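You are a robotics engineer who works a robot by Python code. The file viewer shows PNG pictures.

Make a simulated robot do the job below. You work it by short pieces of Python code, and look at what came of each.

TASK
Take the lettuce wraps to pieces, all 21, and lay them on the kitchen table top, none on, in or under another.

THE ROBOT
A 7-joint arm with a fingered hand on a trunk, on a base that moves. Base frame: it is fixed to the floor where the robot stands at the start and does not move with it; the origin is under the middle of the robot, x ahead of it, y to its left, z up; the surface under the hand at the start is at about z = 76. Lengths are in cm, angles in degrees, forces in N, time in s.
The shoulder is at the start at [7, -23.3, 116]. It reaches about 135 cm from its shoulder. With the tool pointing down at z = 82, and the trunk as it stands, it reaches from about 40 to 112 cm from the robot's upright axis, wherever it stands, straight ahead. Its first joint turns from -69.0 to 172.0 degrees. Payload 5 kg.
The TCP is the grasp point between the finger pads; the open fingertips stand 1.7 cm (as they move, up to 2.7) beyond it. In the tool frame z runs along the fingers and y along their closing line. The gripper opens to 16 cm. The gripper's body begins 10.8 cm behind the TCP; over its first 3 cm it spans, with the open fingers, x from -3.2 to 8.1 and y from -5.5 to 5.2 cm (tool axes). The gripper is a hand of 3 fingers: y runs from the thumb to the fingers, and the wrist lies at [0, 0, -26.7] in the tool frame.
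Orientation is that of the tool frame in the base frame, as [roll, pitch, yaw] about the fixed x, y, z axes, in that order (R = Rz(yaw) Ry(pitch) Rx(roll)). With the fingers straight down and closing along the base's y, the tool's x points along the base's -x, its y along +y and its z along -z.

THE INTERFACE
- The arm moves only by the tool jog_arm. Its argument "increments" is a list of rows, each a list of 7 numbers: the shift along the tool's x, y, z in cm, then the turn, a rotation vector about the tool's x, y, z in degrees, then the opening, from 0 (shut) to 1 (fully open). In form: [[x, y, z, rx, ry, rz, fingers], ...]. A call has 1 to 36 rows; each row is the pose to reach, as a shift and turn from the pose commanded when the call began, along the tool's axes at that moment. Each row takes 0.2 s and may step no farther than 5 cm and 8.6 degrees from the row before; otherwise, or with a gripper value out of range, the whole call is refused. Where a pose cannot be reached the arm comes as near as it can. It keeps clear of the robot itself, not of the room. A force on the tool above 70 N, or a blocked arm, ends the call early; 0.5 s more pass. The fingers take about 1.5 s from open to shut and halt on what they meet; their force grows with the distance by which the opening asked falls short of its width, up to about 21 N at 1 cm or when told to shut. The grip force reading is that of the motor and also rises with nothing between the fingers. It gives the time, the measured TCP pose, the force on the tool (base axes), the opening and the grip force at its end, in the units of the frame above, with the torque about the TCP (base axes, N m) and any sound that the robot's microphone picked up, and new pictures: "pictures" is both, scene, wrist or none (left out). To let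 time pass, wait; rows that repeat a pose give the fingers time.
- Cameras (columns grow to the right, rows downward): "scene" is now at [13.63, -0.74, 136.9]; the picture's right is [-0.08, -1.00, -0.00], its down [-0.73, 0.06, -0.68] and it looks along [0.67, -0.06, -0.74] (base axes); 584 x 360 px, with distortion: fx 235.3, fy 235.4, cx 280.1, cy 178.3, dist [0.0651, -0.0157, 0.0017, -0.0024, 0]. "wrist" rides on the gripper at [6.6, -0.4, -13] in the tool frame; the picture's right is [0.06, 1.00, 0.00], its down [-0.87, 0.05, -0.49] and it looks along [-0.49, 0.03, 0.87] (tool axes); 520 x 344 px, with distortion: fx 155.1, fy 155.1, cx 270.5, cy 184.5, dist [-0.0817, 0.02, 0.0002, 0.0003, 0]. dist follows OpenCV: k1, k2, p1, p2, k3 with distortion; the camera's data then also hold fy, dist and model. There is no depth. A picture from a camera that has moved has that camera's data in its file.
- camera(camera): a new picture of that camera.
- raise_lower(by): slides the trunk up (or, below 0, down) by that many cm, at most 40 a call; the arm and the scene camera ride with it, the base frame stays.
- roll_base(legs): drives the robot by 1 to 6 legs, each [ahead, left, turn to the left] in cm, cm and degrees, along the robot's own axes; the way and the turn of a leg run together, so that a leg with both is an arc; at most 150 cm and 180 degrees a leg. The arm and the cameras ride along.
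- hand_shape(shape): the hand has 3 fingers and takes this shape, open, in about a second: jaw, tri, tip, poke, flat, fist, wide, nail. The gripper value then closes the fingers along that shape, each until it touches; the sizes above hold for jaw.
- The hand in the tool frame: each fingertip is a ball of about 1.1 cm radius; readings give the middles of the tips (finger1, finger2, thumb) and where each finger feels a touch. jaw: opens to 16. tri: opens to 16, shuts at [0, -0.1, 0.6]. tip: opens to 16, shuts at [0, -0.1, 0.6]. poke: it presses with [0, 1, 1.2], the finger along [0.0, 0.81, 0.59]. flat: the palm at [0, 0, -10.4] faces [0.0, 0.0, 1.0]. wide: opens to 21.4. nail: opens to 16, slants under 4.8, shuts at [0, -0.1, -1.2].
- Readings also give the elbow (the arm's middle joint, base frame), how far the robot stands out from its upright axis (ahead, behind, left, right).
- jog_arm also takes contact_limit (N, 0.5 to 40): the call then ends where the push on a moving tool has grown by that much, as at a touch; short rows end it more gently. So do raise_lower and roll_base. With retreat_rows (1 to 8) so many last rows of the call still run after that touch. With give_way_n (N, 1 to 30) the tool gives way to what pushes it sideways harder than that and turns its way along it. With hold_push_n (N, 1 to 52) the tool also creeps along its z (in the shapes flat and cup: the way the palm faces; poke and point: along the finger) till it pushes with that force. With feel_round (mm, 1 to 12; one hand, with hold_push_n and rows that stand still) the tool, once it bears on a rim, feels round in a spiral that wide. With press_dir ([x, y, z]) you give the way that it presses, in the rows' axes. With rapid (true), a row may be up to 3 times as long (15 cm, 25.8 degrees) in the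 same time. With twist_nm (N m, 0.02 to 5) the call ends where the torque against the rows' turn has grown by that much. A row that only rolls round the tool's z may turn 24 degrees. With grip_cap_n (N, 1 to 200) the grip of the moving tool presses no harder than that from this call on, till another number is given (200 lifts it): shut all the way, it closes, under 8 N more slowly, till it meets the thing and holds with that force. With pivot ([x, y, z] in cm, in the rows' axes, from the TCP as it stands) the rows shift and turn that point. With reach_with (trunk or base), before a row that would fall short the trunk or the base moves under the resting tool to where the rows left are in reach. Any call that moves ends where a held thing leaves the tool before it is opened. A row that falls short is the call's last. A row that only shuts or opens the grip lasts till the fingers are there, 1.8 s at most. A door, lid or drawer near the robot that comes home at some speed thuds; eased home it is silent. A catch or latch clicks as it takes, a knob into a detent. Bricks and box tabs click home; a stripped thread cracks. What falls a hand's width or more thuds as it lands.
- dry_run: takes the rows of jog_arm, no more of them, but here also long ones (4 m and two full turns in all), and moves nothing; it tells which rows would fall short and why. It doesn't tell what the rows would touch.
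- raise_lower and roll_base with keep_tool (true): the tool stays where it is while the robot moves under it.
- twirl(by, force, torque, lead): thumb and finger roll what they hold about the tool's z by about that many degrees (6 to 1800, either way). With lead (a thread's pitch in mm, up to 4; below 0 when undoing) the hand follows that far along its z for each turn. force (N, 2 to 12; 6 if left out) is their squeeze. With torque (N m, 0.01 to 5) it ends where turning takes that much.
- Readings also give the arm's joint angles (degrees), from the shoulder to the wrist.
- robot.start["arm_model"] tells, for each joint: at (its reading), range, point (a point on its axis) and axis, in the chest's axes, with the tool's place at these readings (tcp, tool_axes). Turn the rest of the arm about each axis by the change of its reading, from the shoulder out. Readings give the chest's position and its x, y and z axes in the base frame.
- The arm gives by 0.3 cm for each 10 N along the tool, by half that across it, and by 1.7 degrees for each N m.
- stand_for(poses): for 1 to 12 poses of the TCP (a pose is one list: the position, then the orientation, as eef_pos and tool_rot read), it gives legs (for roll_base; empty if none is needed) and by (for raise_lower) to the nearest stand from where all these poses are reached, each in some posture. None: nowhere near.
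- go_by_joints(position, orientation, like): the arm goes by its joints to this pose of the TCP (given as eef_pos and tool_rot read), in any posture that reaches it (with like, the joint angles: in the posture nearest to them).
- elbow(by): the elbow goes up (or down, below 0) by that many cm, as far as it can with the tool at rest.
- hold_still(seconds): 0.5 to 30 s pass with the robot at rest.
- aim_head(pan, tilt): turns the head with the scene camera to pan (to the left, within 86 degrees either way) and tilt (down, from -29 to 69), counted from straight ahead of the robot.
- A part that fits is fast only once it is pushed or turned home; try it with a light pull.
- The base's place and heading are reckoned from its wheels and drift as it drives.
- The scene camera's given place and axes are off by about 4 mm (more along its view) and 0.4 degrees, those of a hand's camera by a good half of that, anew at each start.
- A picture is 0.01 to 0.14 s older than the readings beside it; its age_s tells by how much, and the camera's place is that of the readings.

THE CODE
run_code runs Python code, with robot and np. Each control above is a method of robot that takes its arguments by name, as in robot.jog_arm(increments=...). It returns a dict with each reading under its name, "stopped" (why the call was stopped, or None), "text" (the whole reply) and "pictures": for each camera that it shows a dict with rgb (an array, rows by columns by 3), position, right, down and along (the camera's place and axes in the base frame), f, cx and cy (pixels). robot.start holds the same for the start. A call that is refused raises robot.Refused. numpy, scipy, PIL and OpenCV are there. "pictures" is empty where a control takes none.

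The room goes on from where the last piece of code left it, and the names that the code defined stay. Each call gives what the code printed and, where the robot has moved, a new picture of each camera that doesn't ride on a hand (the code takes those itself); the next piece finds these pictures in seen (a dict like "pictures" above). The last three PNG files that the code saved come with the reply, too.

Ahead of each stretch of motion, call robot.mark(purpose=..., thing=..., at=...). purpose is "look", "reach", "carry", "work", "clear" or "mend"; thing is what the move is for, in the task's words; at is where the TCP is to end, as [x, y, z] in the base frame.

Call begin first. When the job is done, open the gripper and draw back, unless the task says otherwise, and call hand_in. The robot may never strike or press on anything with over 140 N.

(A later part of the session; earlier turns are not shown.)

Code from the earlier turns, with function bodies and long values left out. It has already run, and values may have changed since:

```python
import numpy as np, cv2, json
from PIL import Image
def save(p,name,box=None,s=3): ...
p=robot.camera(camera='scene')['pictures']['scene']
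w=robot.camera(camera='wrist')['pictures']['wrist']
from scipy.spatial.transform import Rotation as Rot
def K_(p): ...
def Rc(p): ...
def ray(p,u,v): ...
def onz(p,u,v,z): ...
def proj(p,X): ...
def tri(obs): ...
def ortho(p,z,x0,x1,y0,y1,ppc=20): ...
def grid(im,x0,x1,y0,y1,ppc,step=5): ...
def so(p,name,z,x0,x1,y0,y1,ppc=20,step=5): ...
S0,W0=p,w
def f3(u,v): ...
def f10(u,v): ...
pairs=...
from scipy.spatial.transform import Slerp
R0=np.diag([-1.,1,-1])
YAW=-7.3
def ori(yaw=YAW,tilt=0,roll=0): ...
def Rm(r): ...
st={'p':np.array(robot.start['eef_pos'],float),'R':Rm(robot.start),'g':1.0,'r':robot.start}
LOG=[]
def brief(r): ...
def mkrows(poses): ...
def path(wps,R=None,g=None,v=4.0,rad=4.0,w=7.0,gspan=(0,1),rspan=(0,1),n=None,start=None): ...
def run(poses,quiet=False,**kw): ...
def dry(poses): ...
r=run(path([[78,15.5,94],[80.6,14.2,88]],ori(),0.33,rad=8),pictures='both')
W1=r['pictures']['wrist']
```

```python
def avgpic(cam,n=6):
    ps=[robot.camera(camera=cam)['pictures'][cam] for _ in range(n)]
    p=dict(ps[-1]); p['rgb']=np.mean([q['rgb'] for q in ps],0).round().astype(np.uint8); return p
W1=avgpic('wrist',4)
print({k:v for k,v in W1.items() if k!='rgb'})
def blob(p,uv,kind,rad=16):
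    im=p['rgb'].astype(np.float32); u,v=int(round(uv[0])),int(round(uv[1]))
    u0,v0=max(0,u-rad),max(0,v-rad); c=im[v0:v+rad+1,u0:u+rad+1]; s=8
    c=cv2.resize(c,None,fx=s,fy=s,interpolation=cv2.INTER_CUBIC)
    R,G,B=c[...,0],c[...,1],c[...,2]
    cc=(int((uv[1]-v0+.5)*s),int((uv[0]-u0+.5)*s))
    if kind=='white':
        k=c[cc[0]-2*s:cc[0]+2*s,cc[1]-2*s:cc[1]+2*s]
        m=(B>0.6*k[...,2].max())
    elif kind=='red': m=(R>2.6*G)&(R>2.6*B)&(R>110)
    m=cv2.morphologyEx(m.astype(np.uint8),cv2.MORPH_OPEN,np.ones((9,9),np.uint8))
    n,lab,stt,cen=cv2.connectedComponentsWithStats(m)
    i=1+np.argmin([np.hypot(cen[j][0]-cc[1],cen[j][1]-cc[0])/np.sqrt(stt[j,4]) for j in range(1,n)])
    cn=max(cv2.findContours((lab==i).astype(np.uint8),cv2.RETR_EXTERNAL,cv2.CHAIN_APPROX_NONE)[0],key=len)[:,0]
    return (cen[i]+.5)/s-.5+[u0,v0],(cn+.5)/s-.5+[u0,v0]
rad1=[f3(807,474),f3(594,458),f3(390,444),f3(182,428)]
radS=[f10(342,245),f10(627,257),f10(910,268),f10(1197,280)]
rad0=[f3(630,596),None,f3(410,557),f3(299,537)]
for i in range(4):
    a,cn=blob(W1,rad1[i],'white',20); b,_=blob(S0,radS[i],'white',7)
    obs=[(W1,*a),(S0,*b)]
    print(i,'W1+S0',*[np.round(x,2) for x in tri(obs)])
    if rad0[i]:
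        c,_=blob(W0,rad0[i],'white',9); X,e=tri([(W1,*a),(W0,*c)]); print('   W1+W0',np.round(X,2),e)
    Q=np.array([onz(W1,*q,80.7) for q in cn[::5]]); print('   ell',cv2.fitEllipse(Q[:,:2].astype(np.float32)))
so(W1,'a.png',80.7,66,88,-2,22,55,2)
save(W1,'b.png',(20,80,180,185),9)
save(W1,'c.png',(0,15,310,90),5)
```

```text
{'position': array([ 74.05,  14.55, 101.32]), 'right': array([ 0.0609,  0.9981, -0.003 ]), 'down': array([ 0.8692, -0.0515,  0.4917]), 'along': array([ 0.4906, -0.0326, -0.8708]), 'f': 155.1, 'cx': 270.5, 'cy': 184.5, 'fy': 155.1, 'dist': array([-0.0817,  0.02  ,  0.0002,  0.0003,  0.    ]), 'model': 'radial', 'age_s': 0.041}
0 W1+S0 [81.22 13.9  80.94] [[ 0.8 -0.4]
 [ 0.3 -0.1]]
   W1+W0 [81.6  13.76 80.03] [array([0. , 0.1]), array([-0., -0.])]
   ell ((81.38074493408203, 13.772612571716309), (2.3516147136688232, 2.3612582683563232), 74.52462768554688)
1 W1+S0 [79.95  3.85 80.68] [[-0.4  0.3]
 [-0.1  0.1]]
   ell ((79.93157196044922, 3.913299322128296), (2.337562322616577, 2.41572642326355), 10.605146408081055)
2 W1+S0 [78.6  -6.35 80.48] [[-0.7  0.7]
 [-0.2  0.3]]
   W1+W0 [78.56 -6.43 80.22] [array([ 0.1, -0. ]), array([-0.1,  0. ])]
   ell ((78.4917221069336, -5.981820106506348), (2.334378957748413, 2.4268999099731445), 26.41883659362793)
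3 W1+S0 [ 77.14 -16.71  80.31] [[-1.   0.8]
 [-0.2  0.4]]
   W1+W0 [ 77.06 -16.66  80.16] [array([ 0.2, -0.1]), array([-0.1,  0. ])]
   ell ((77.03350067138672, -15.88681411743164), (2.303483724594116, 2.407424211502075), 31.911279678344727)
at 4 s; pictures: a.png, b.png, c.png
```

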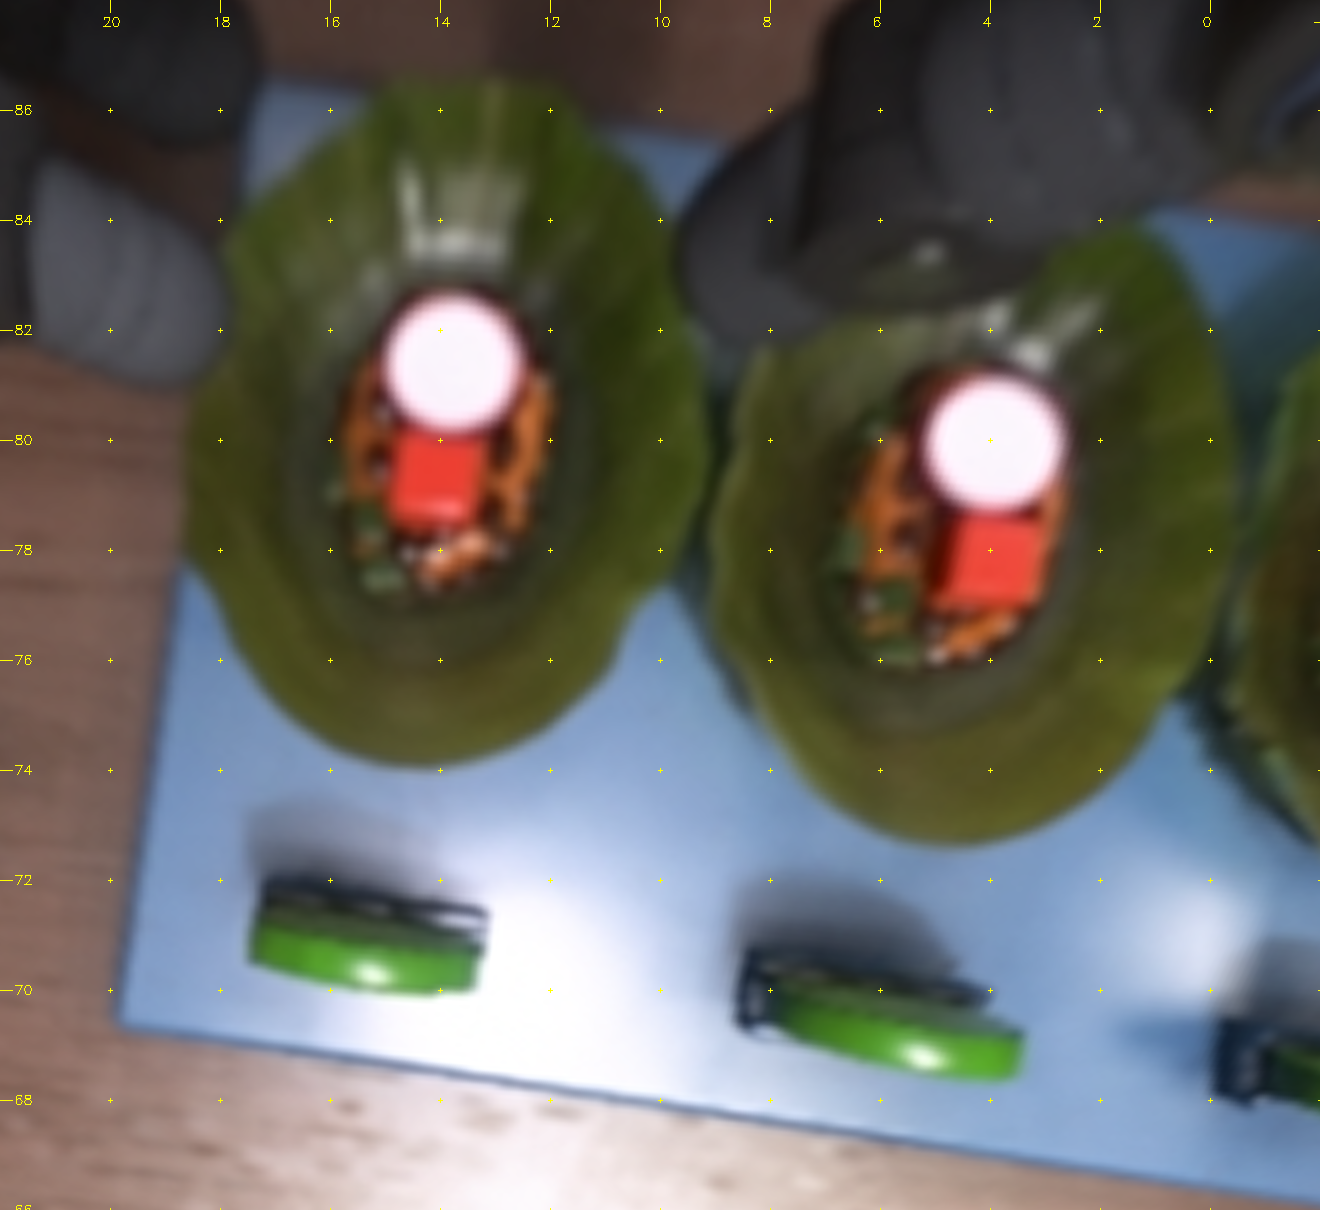

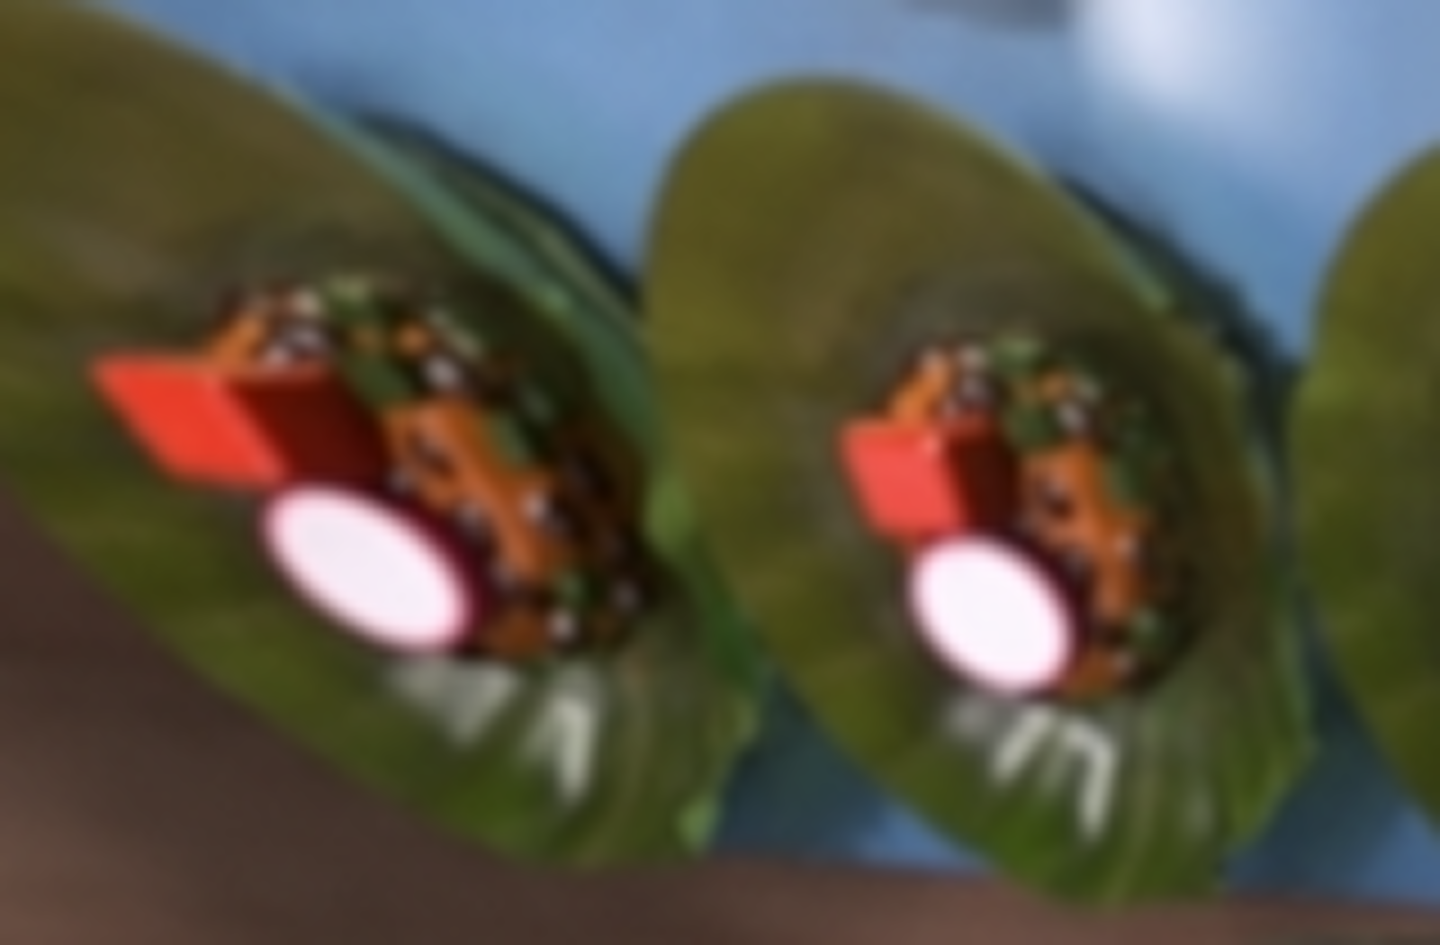

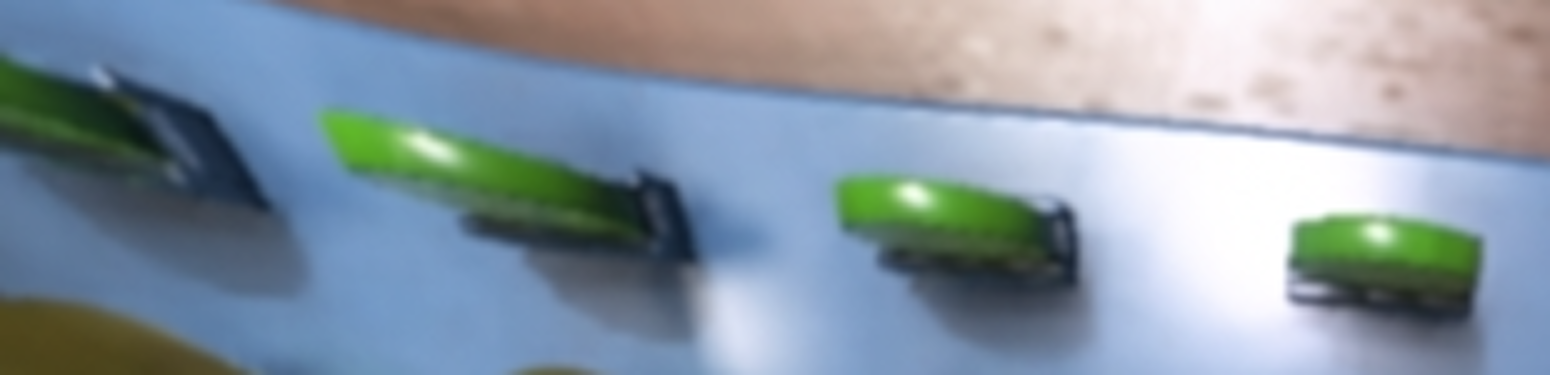

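```python
from scipy.optimize import least_squares
r1=st['r']
# overlay the fingertips as read, to check the hand camera
def tipsbase(r): return np.array(r['eef_pos'])+np.array(r['fingertips'])@Rm(r).T
def draw(p,items,box,s,name):
    im=cv2.resize(p['rgb'][box[1]:box[3],box[0]:box[2]],None,fx=s,fy=s,interpolation=cv2.INTER_CUBIC)
    for pts,col in items:
        uv=(proj(p,pts)-[box[0],box[1]]+.5)*s-.5
        if len(uv)==1: cv2.drawMarker(im,tuple(int(x) for x in uv[0]),col,cv2.MARKER_CROSS,10,1)
        else: cv2.polylines(im,[np.round(uv*8).astype(np.int32)],True,col,1,cv2.LINE_AA,3)
    if name: Image.fromarray(im).save(name)
    return im
def ball(p,c,rad=1.1):
    d=c-np.array(p['position']); L=np.linalg.norm(d); d/=L; a=np.cross(d,[1,0,0]); a/=np.linalg.norm(a); b=np.cross(d,a)
    t=np.linspace(0,2*np.pi,40)[:,None]; rr=rad/np.sqrt(1-(rad/L)**2); return c+rr*(np.cos(t)*a+np.sin(t)*b)
draw(W1,[(ball(W1,c),(0,255,255)) for c in tipsbase(r1)],(190,130,370,230),8,'a.png')
# table plane by aligning the two wrist pictures on the wood / platter edges
so(W1,'b.png',76.8,60,92,-24,24,28,2)
so(W0,'c.png',76.8,60,92,-24,24,28,2)
```

```text
at 4 s; pictures: a.png, b.png, c.png
```

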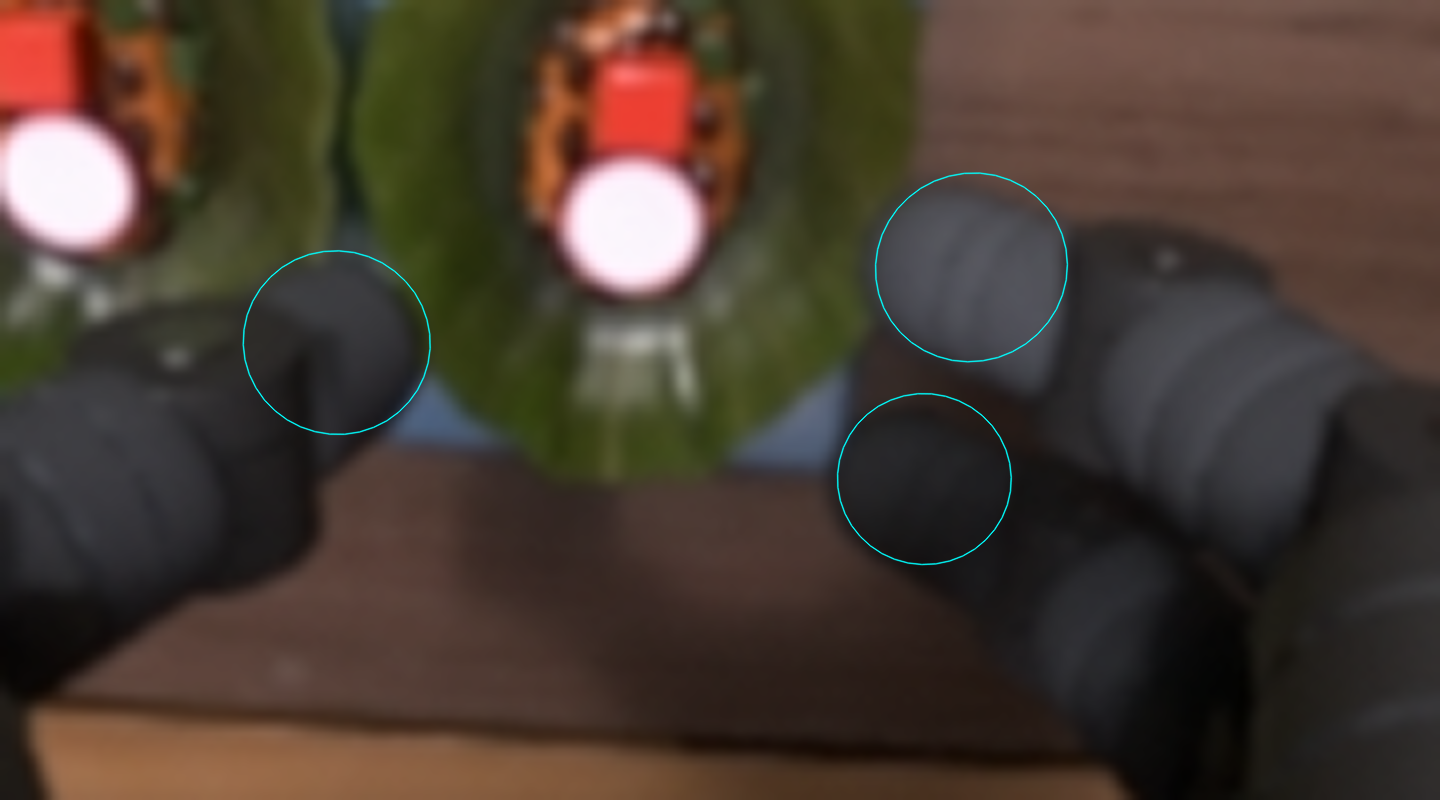

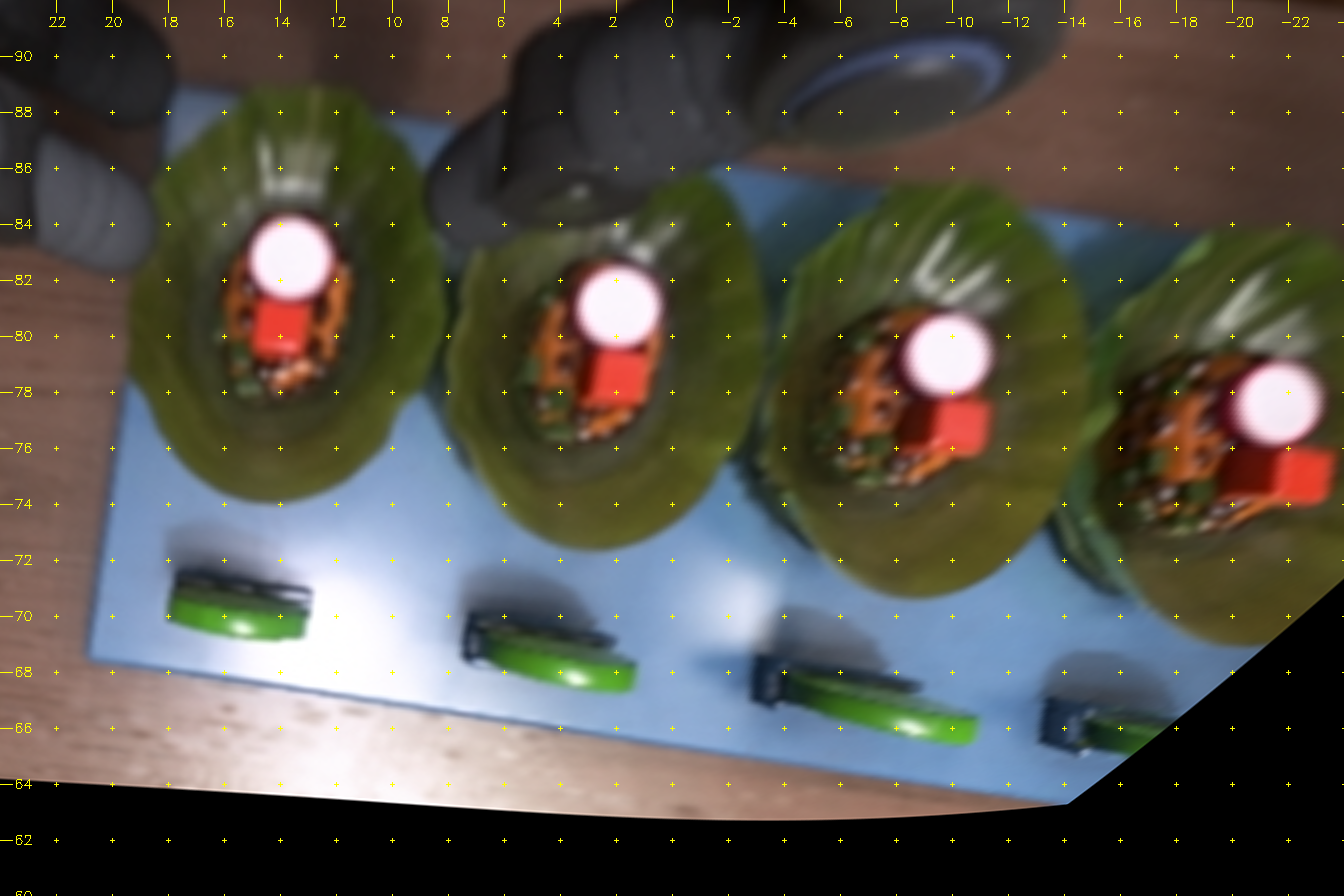

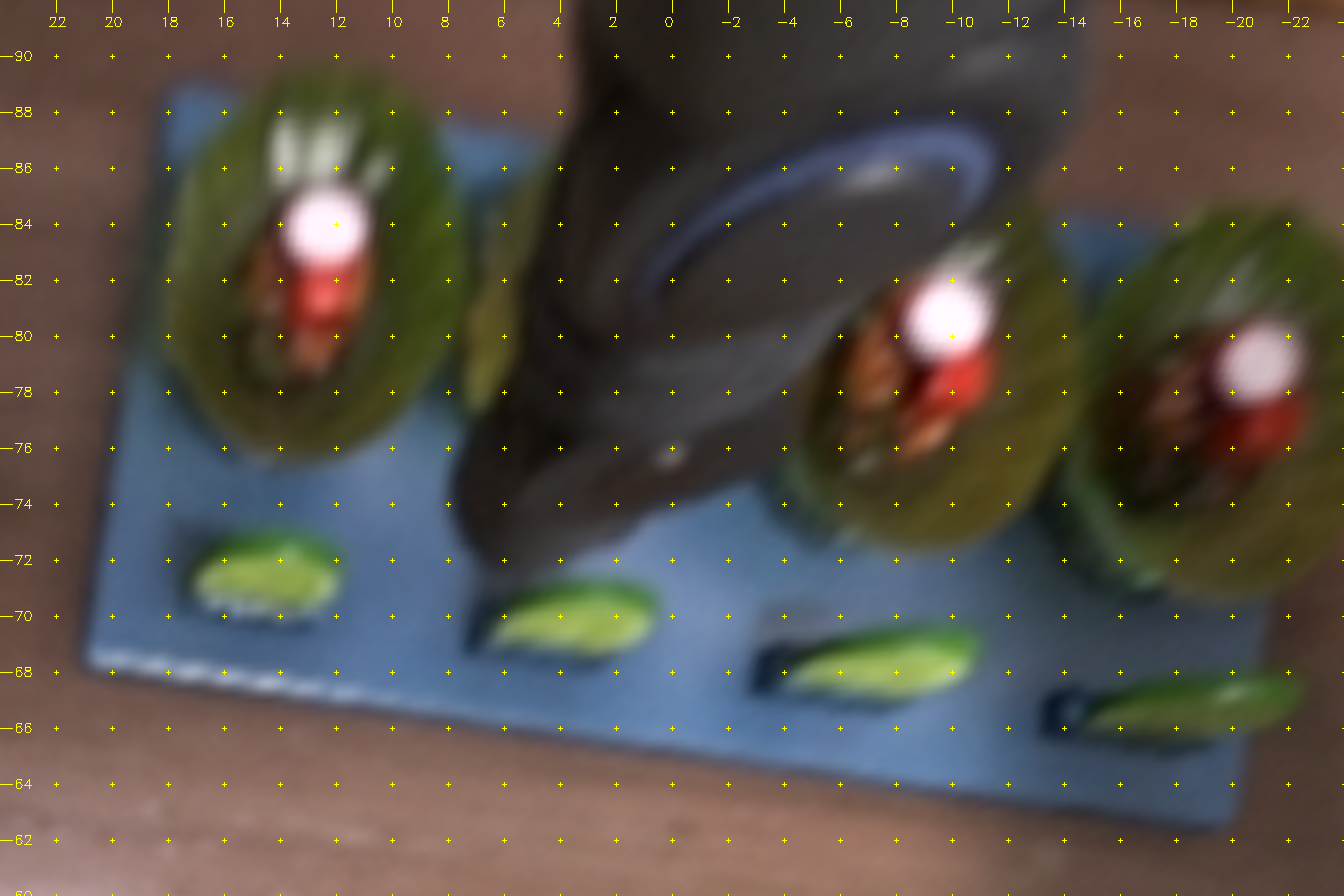

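```python
CAMOFF=np.array([0.08,0.15,0.0])
def fix(p,r=None):
    r=r or st['r']; q=dict(p); q['position']=np.array(p['position'])+Rm(r)@CAMOFF; return q
W1=fix(W1,r1); W0=fix(W0,robot.start)
r=robot.hand_shape(shape='nail'); brief(r)
r=run(path([[81.4,13.9,84.3]],ori(-20),3.6/16,n=7))
W2=fix(avgpic('wrist',4)); r2=r
save(W2,'a.png',s=3)
draw(W2,[(ball(W2,c),(0,255,255)) for c in tipsbase(r2)],(190,110,370,240),8,'b.png')
S2=avgpic('scene',4); save(S2,'c.png',(170,70,290,190),10)
```

```text
t 5.0 pos [80.62, 14.18, 88.33] rot [-179.9, -0.1, 172.9] F [0.3, 0.2, -0.5] w 15.8 gf 0.0 stop None
    fingertips: [[1.5, 8.64, 0.67], [-1.52, 8.6, 0.77], [0.02, -8.95, 0.58]]
    q [115.0, 1.4, -118.9, 83.7, -64.7, 27.5, 89.2] elbow [58.83, -21.53, 138.01]
t 6.9 pos [81.51, 13.94, 84.42] rot [179.9, 0.2, 160.1] F [0.3, -0.1, -0.5] w 5.14 gf 0.0 stop None
    fingertips: [[1.54, 3.02, -1.19], [-1.56, 3.09, -1.22], [0.0, -4.37, -0.12]]
    joints allow a turn about the tool's z of: [80.0, -290.0]
    q [111.6, 1.5, -118.6, 82.5, -64.8, 24.4, 101.0] elbow [60.04, -21.64, 134.66]
at 8 s; pictures: scene, a.png, b.png, c.png
```

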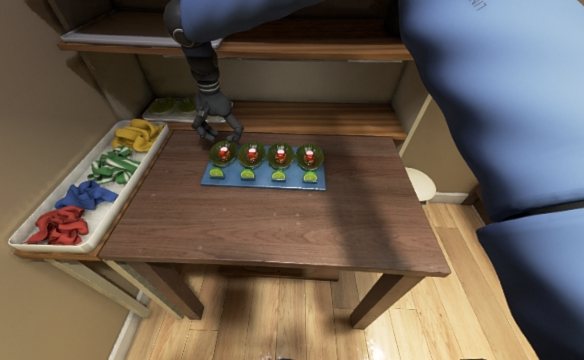

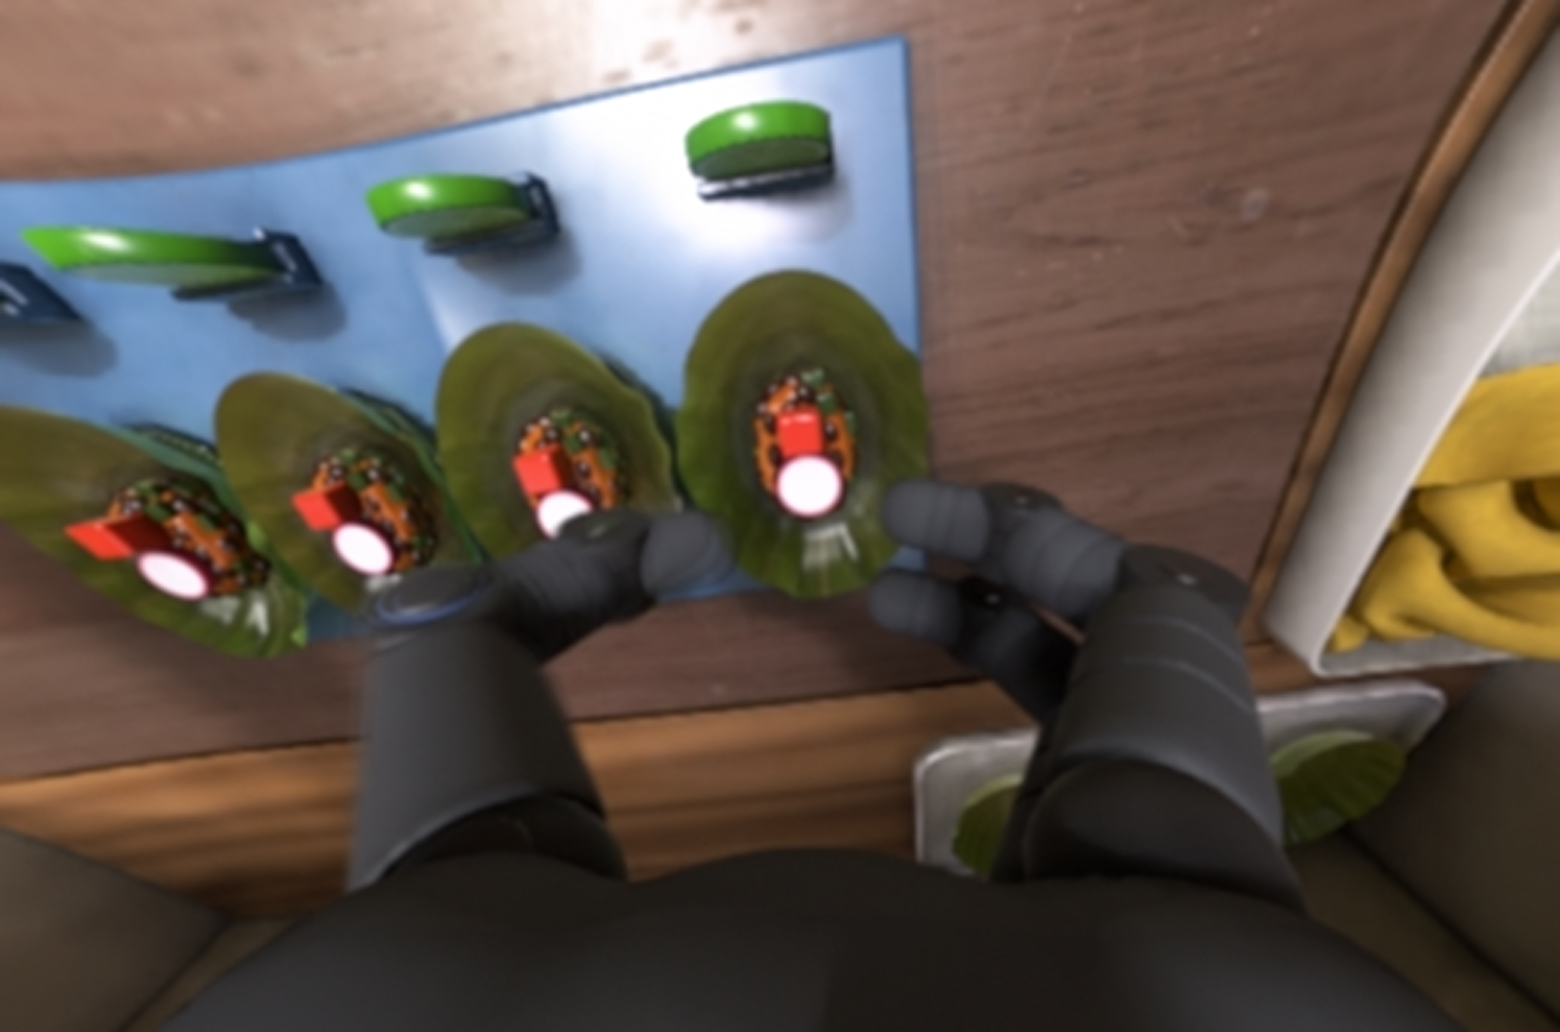

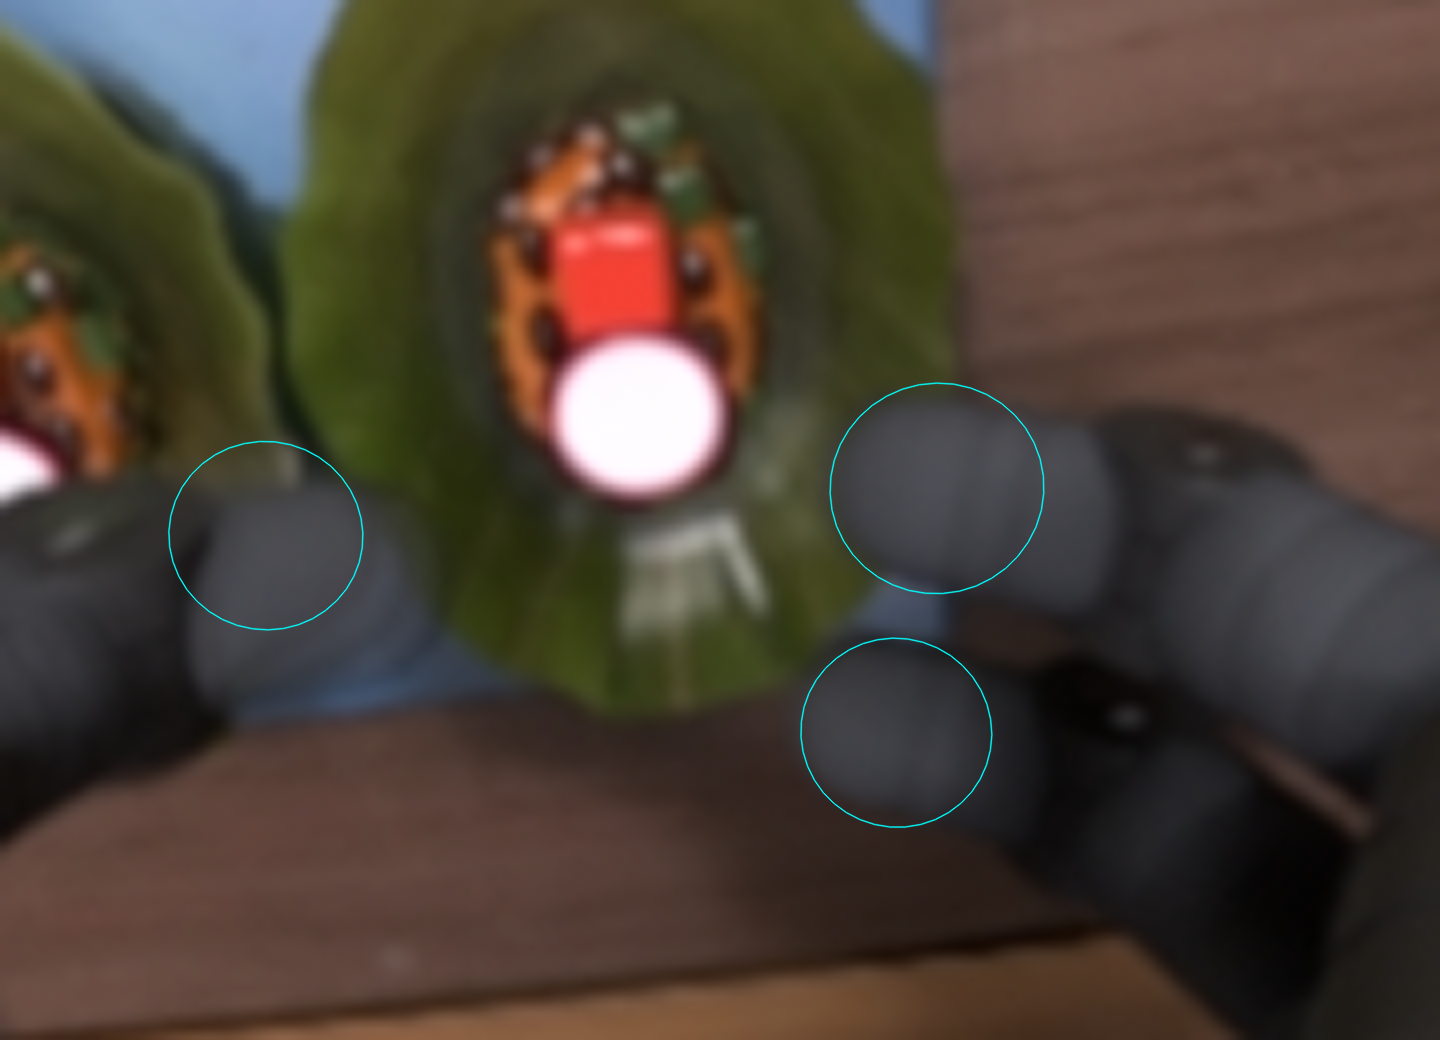

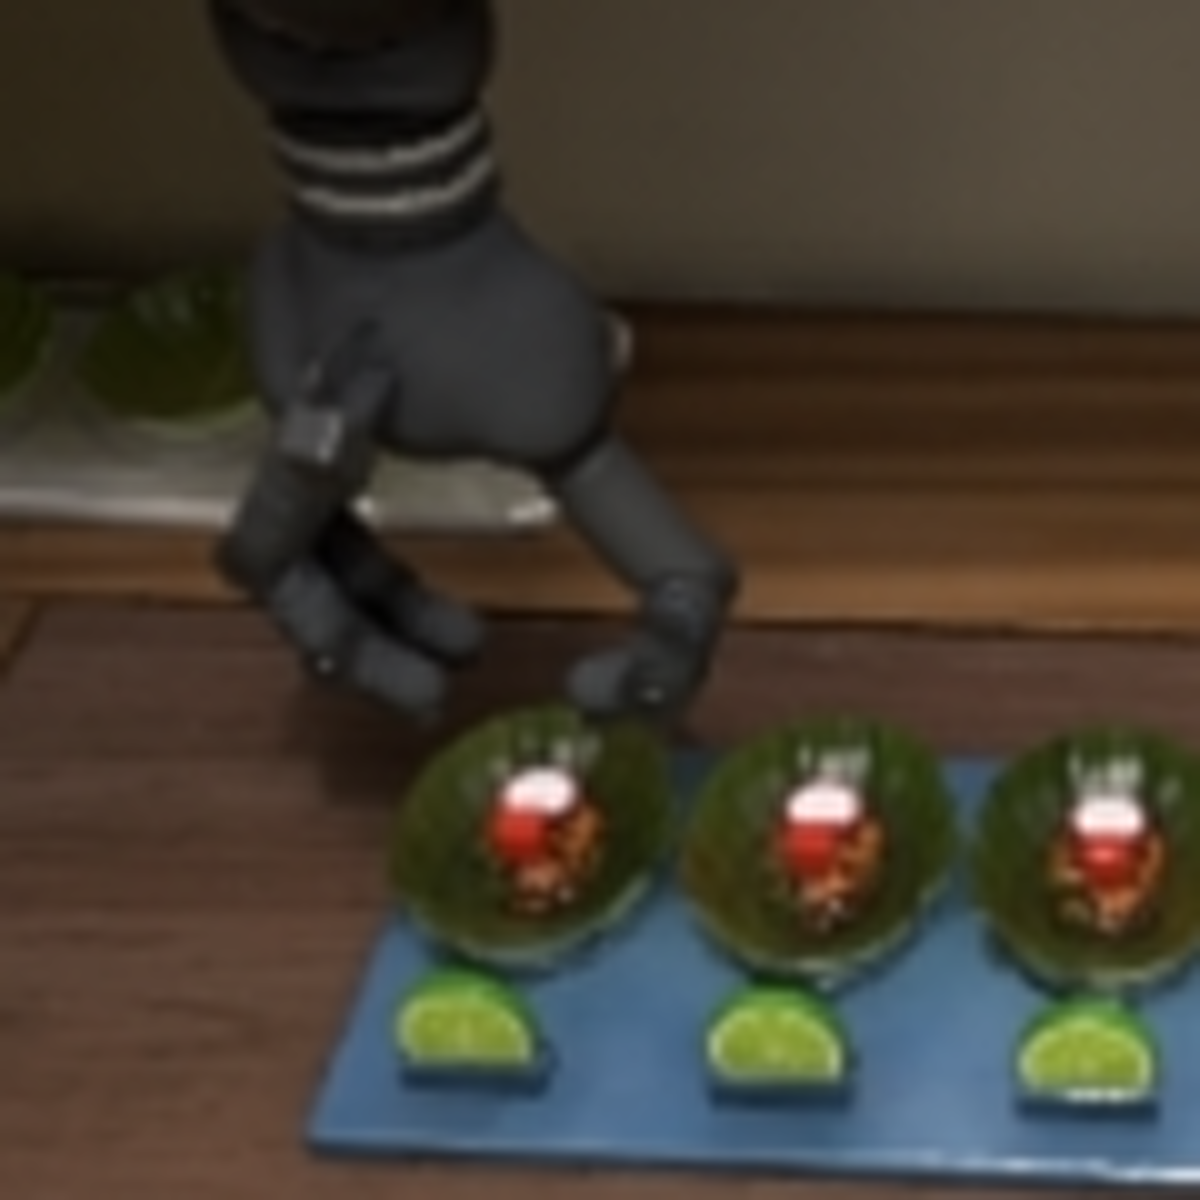

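```python
c=robot.camera(camera='wrist'); print(c['text']); print([k for k in c])
W2=fix(avgpic('wrist',4))
draw(W2,[],(150,110,400,240),6,'a.png')
S2=avgpic('scene',6); save(S2,'c.png',(180,100,260,170),16)
so(W2,'b.png',80.7,66,88,-2,22,55,2)
```

```text
taken
['stopped', 'text', 'taken', 'pictures']
at 8 s; pictures: a.png, c.png, b.png
```

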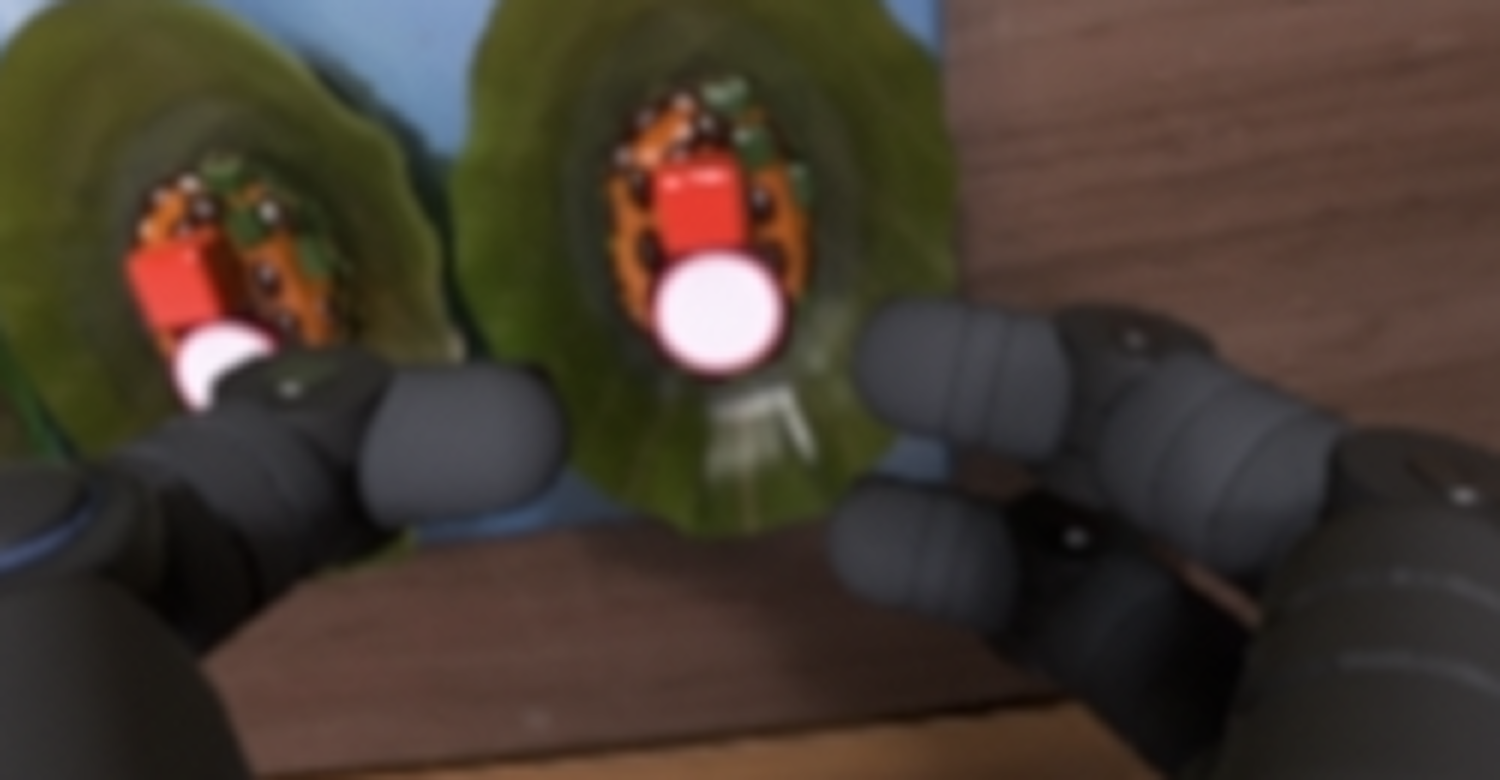

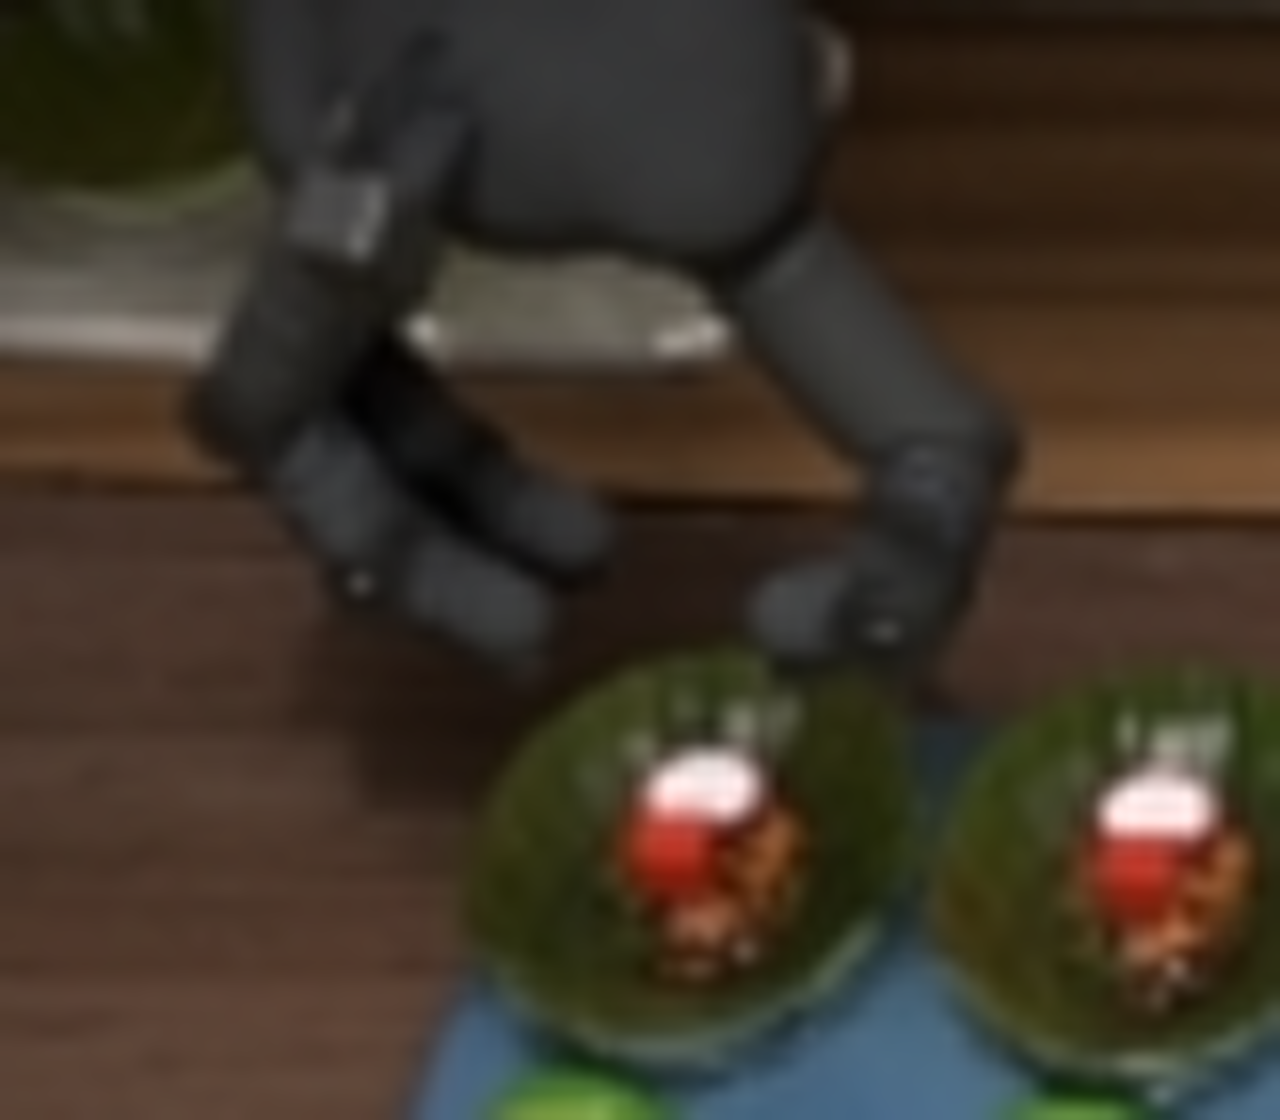

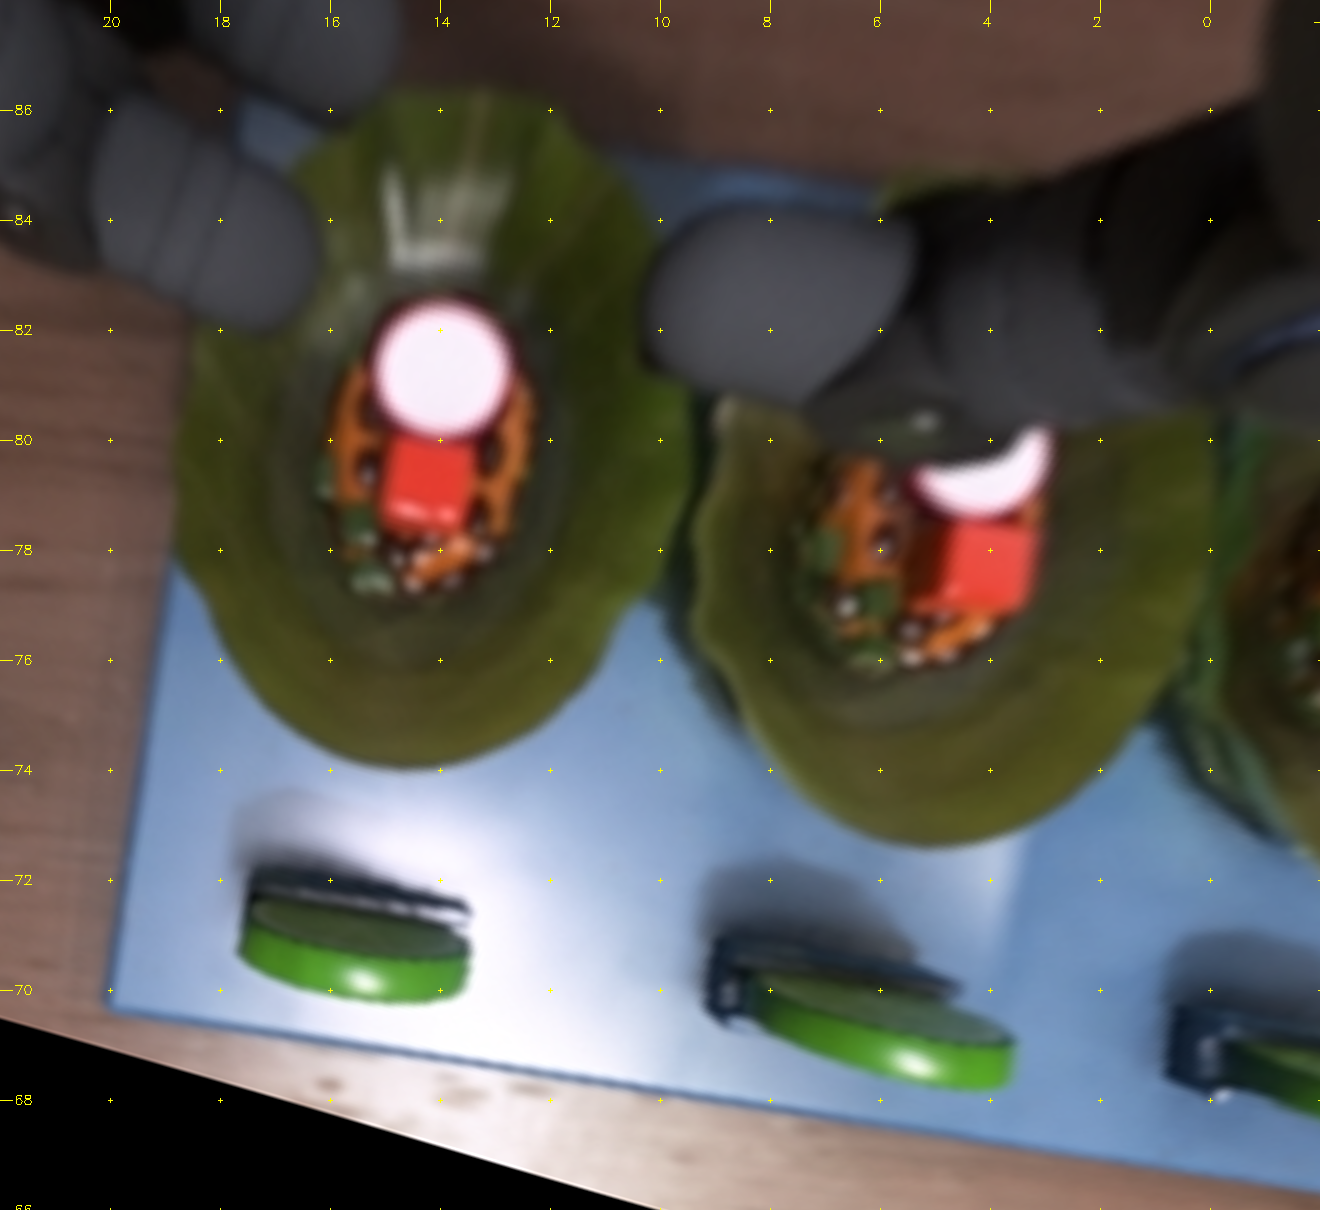

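```python
def z_(box,s): return lambda u,v:(box[0]+(u+.5)/s-.5,box[1]+(v+.5)/s-.5)
fw=z_((150,110),6); fs=z_((180,100),16)
def totool(X,r): return (X-np.array(r['eef_pos']))@Rm(r)
def onx(p,r,u,v,x):
    o=totool(np.array(p['position']),r); d=ray(p,u,v)@Rm(r); return o+d*(x-o[0])/d[0]
for k,a,b in [('f1 dip',fw(1137,340),fs(360,582)),('thumb dip',fw(290,387),fs(885,630))]:
    X,e=tri([(W2,*a),(S2,*b)]); print(k,np.round(totool(X,r2),2),e)
    for x in ([2.5,2.7,2.9] if k[0]=='f' else [1.0,1.2,1.4]): print('  ',np.round(onx(W2,r2,*a,x),2))
print('f2 dip',[np.round(onx(W2,r2,*fw(1076,537),x),2) for x in (-0.5,-0.3,-0.1)])
print('f1 pip',[np.round(onx(W2,r2,*fw(1463,495),x),2) for x in (2.7,2.9)])
f7=z_((170,70),7)
print('tip shape: f1 dip',[np.round(onx(W1,r1,*f7(1160,645),x),2) for x in (2.5,2.7,2.9)],'thumb',[np.round(onx(W1,r1,*f7(295,733),x),2) for x in (1.0,1.2,1.4)])
print('tip shape: f1 pip',[np.round(onx(W1,r1,*f3(1132,563),x),2) for x in (2.7,2.9)])
print(robot.dry_run(increments=[[0,0,0,0,0,0,3.6/16]])['text'])
for i in range(4):
    uv=proj(W2,[[81.5,14,80.1],[80,3.8,80.1],[78.56,-6.3,80.1],[77.06,-16.5,80.1]][i])[0]
    if i==1: continue
    a,_=blob(W2,uv,'white',22); b,_=blob(W1,rad1[i],'white',20); c,_=blob(W0,rad0[i],'white',9)
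    print(i,*tri([(W2,*a),(W1,*b),(W0,*c)]), tri([(W2,*a),(W1,*b)])[0])
ims=[]
for z in (80.3,81.0):
    ims.append(np.hstack([grid(ortho(P,z,70,88,-2,20,22),70,88,-2,20,22,2) for P in (W0,W1,W2)]))
Image.fromarray(np.vstack(ims)).save('a.png')
```

```text
f1 dip [ 2.9   5.05 -2.99] [array([ 3.8, -0.7]), array([0.8, 0.1])]
   [ 2.5   5.22 -2.14]
   [ 2.7   4.96 -2.66]
   [ 2.9   4.69 -3.17]
thumb dip [ 1.24 -5.61 -2.6 ] [array([-1. ,  1.7]), array([-0.2,  0.4])]
   [ 1.   -5.88 -1.84]
   [ 1.2  -5.69 -2.23]
   [ 1.4  -5.5  -2.62]
f2 dip [array([-0.5 ,  5.13, -2.24]), array([-0.3 ,  4.98, -2.54]), array([-0.1 ,  4.83, -2.84])]
f1 pip [array([ 2.7 ,  6.83, -6.03]), array([ 2.9 ,  6.47, -6.38])]
tip shape: f1 dip [array([ 2.5 ,  5.19, -1.29]), array([ 2.7 ,  4.92, -1.85]), array([ 2.9 ,  4.66, -2.41])] thumb [array([ 1.  , -4.72, -1.84]), array([ 1.2 , -4.56, -2.23]), array([ 1.4 , -4.41, -2.62])]
tip shape: f1 pip [array([ 2.7 ,  6.01, -5.62]), array([ 2.9 ,  5.69, -5.99])]
every row is in reach
fingertips at the last pose, as now bent (base frame): [[80.9, 17.1, 85.7], [83.7, 16.0, 85.7], [80.2, 10.8, 85.8]]
0 [81.50480679 13.90877093 80.04143646] [array([0.2, 0.2]), array([-0. , -0.1]), array([-0., -0.])] [81.4802868  13.90754875 80.09367729]
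2 [78.48456224 -6.28737241 80.19323305] [array([-0.1,  0.3]), array([ 0.1, -0.2]), array([ 0., -0.])] [78.52036227 -6.50621372 79.99682079]
3 [ 76.97552867 -16.5192722   80.13351294] [array([-0. ,  0.3]), array([ 0.2, -0.2]), array([-0.1, -0. ])] [ 76.99865264 -16.84545259  79.94252276]
at 8 s; pictures: scene, a.png
```

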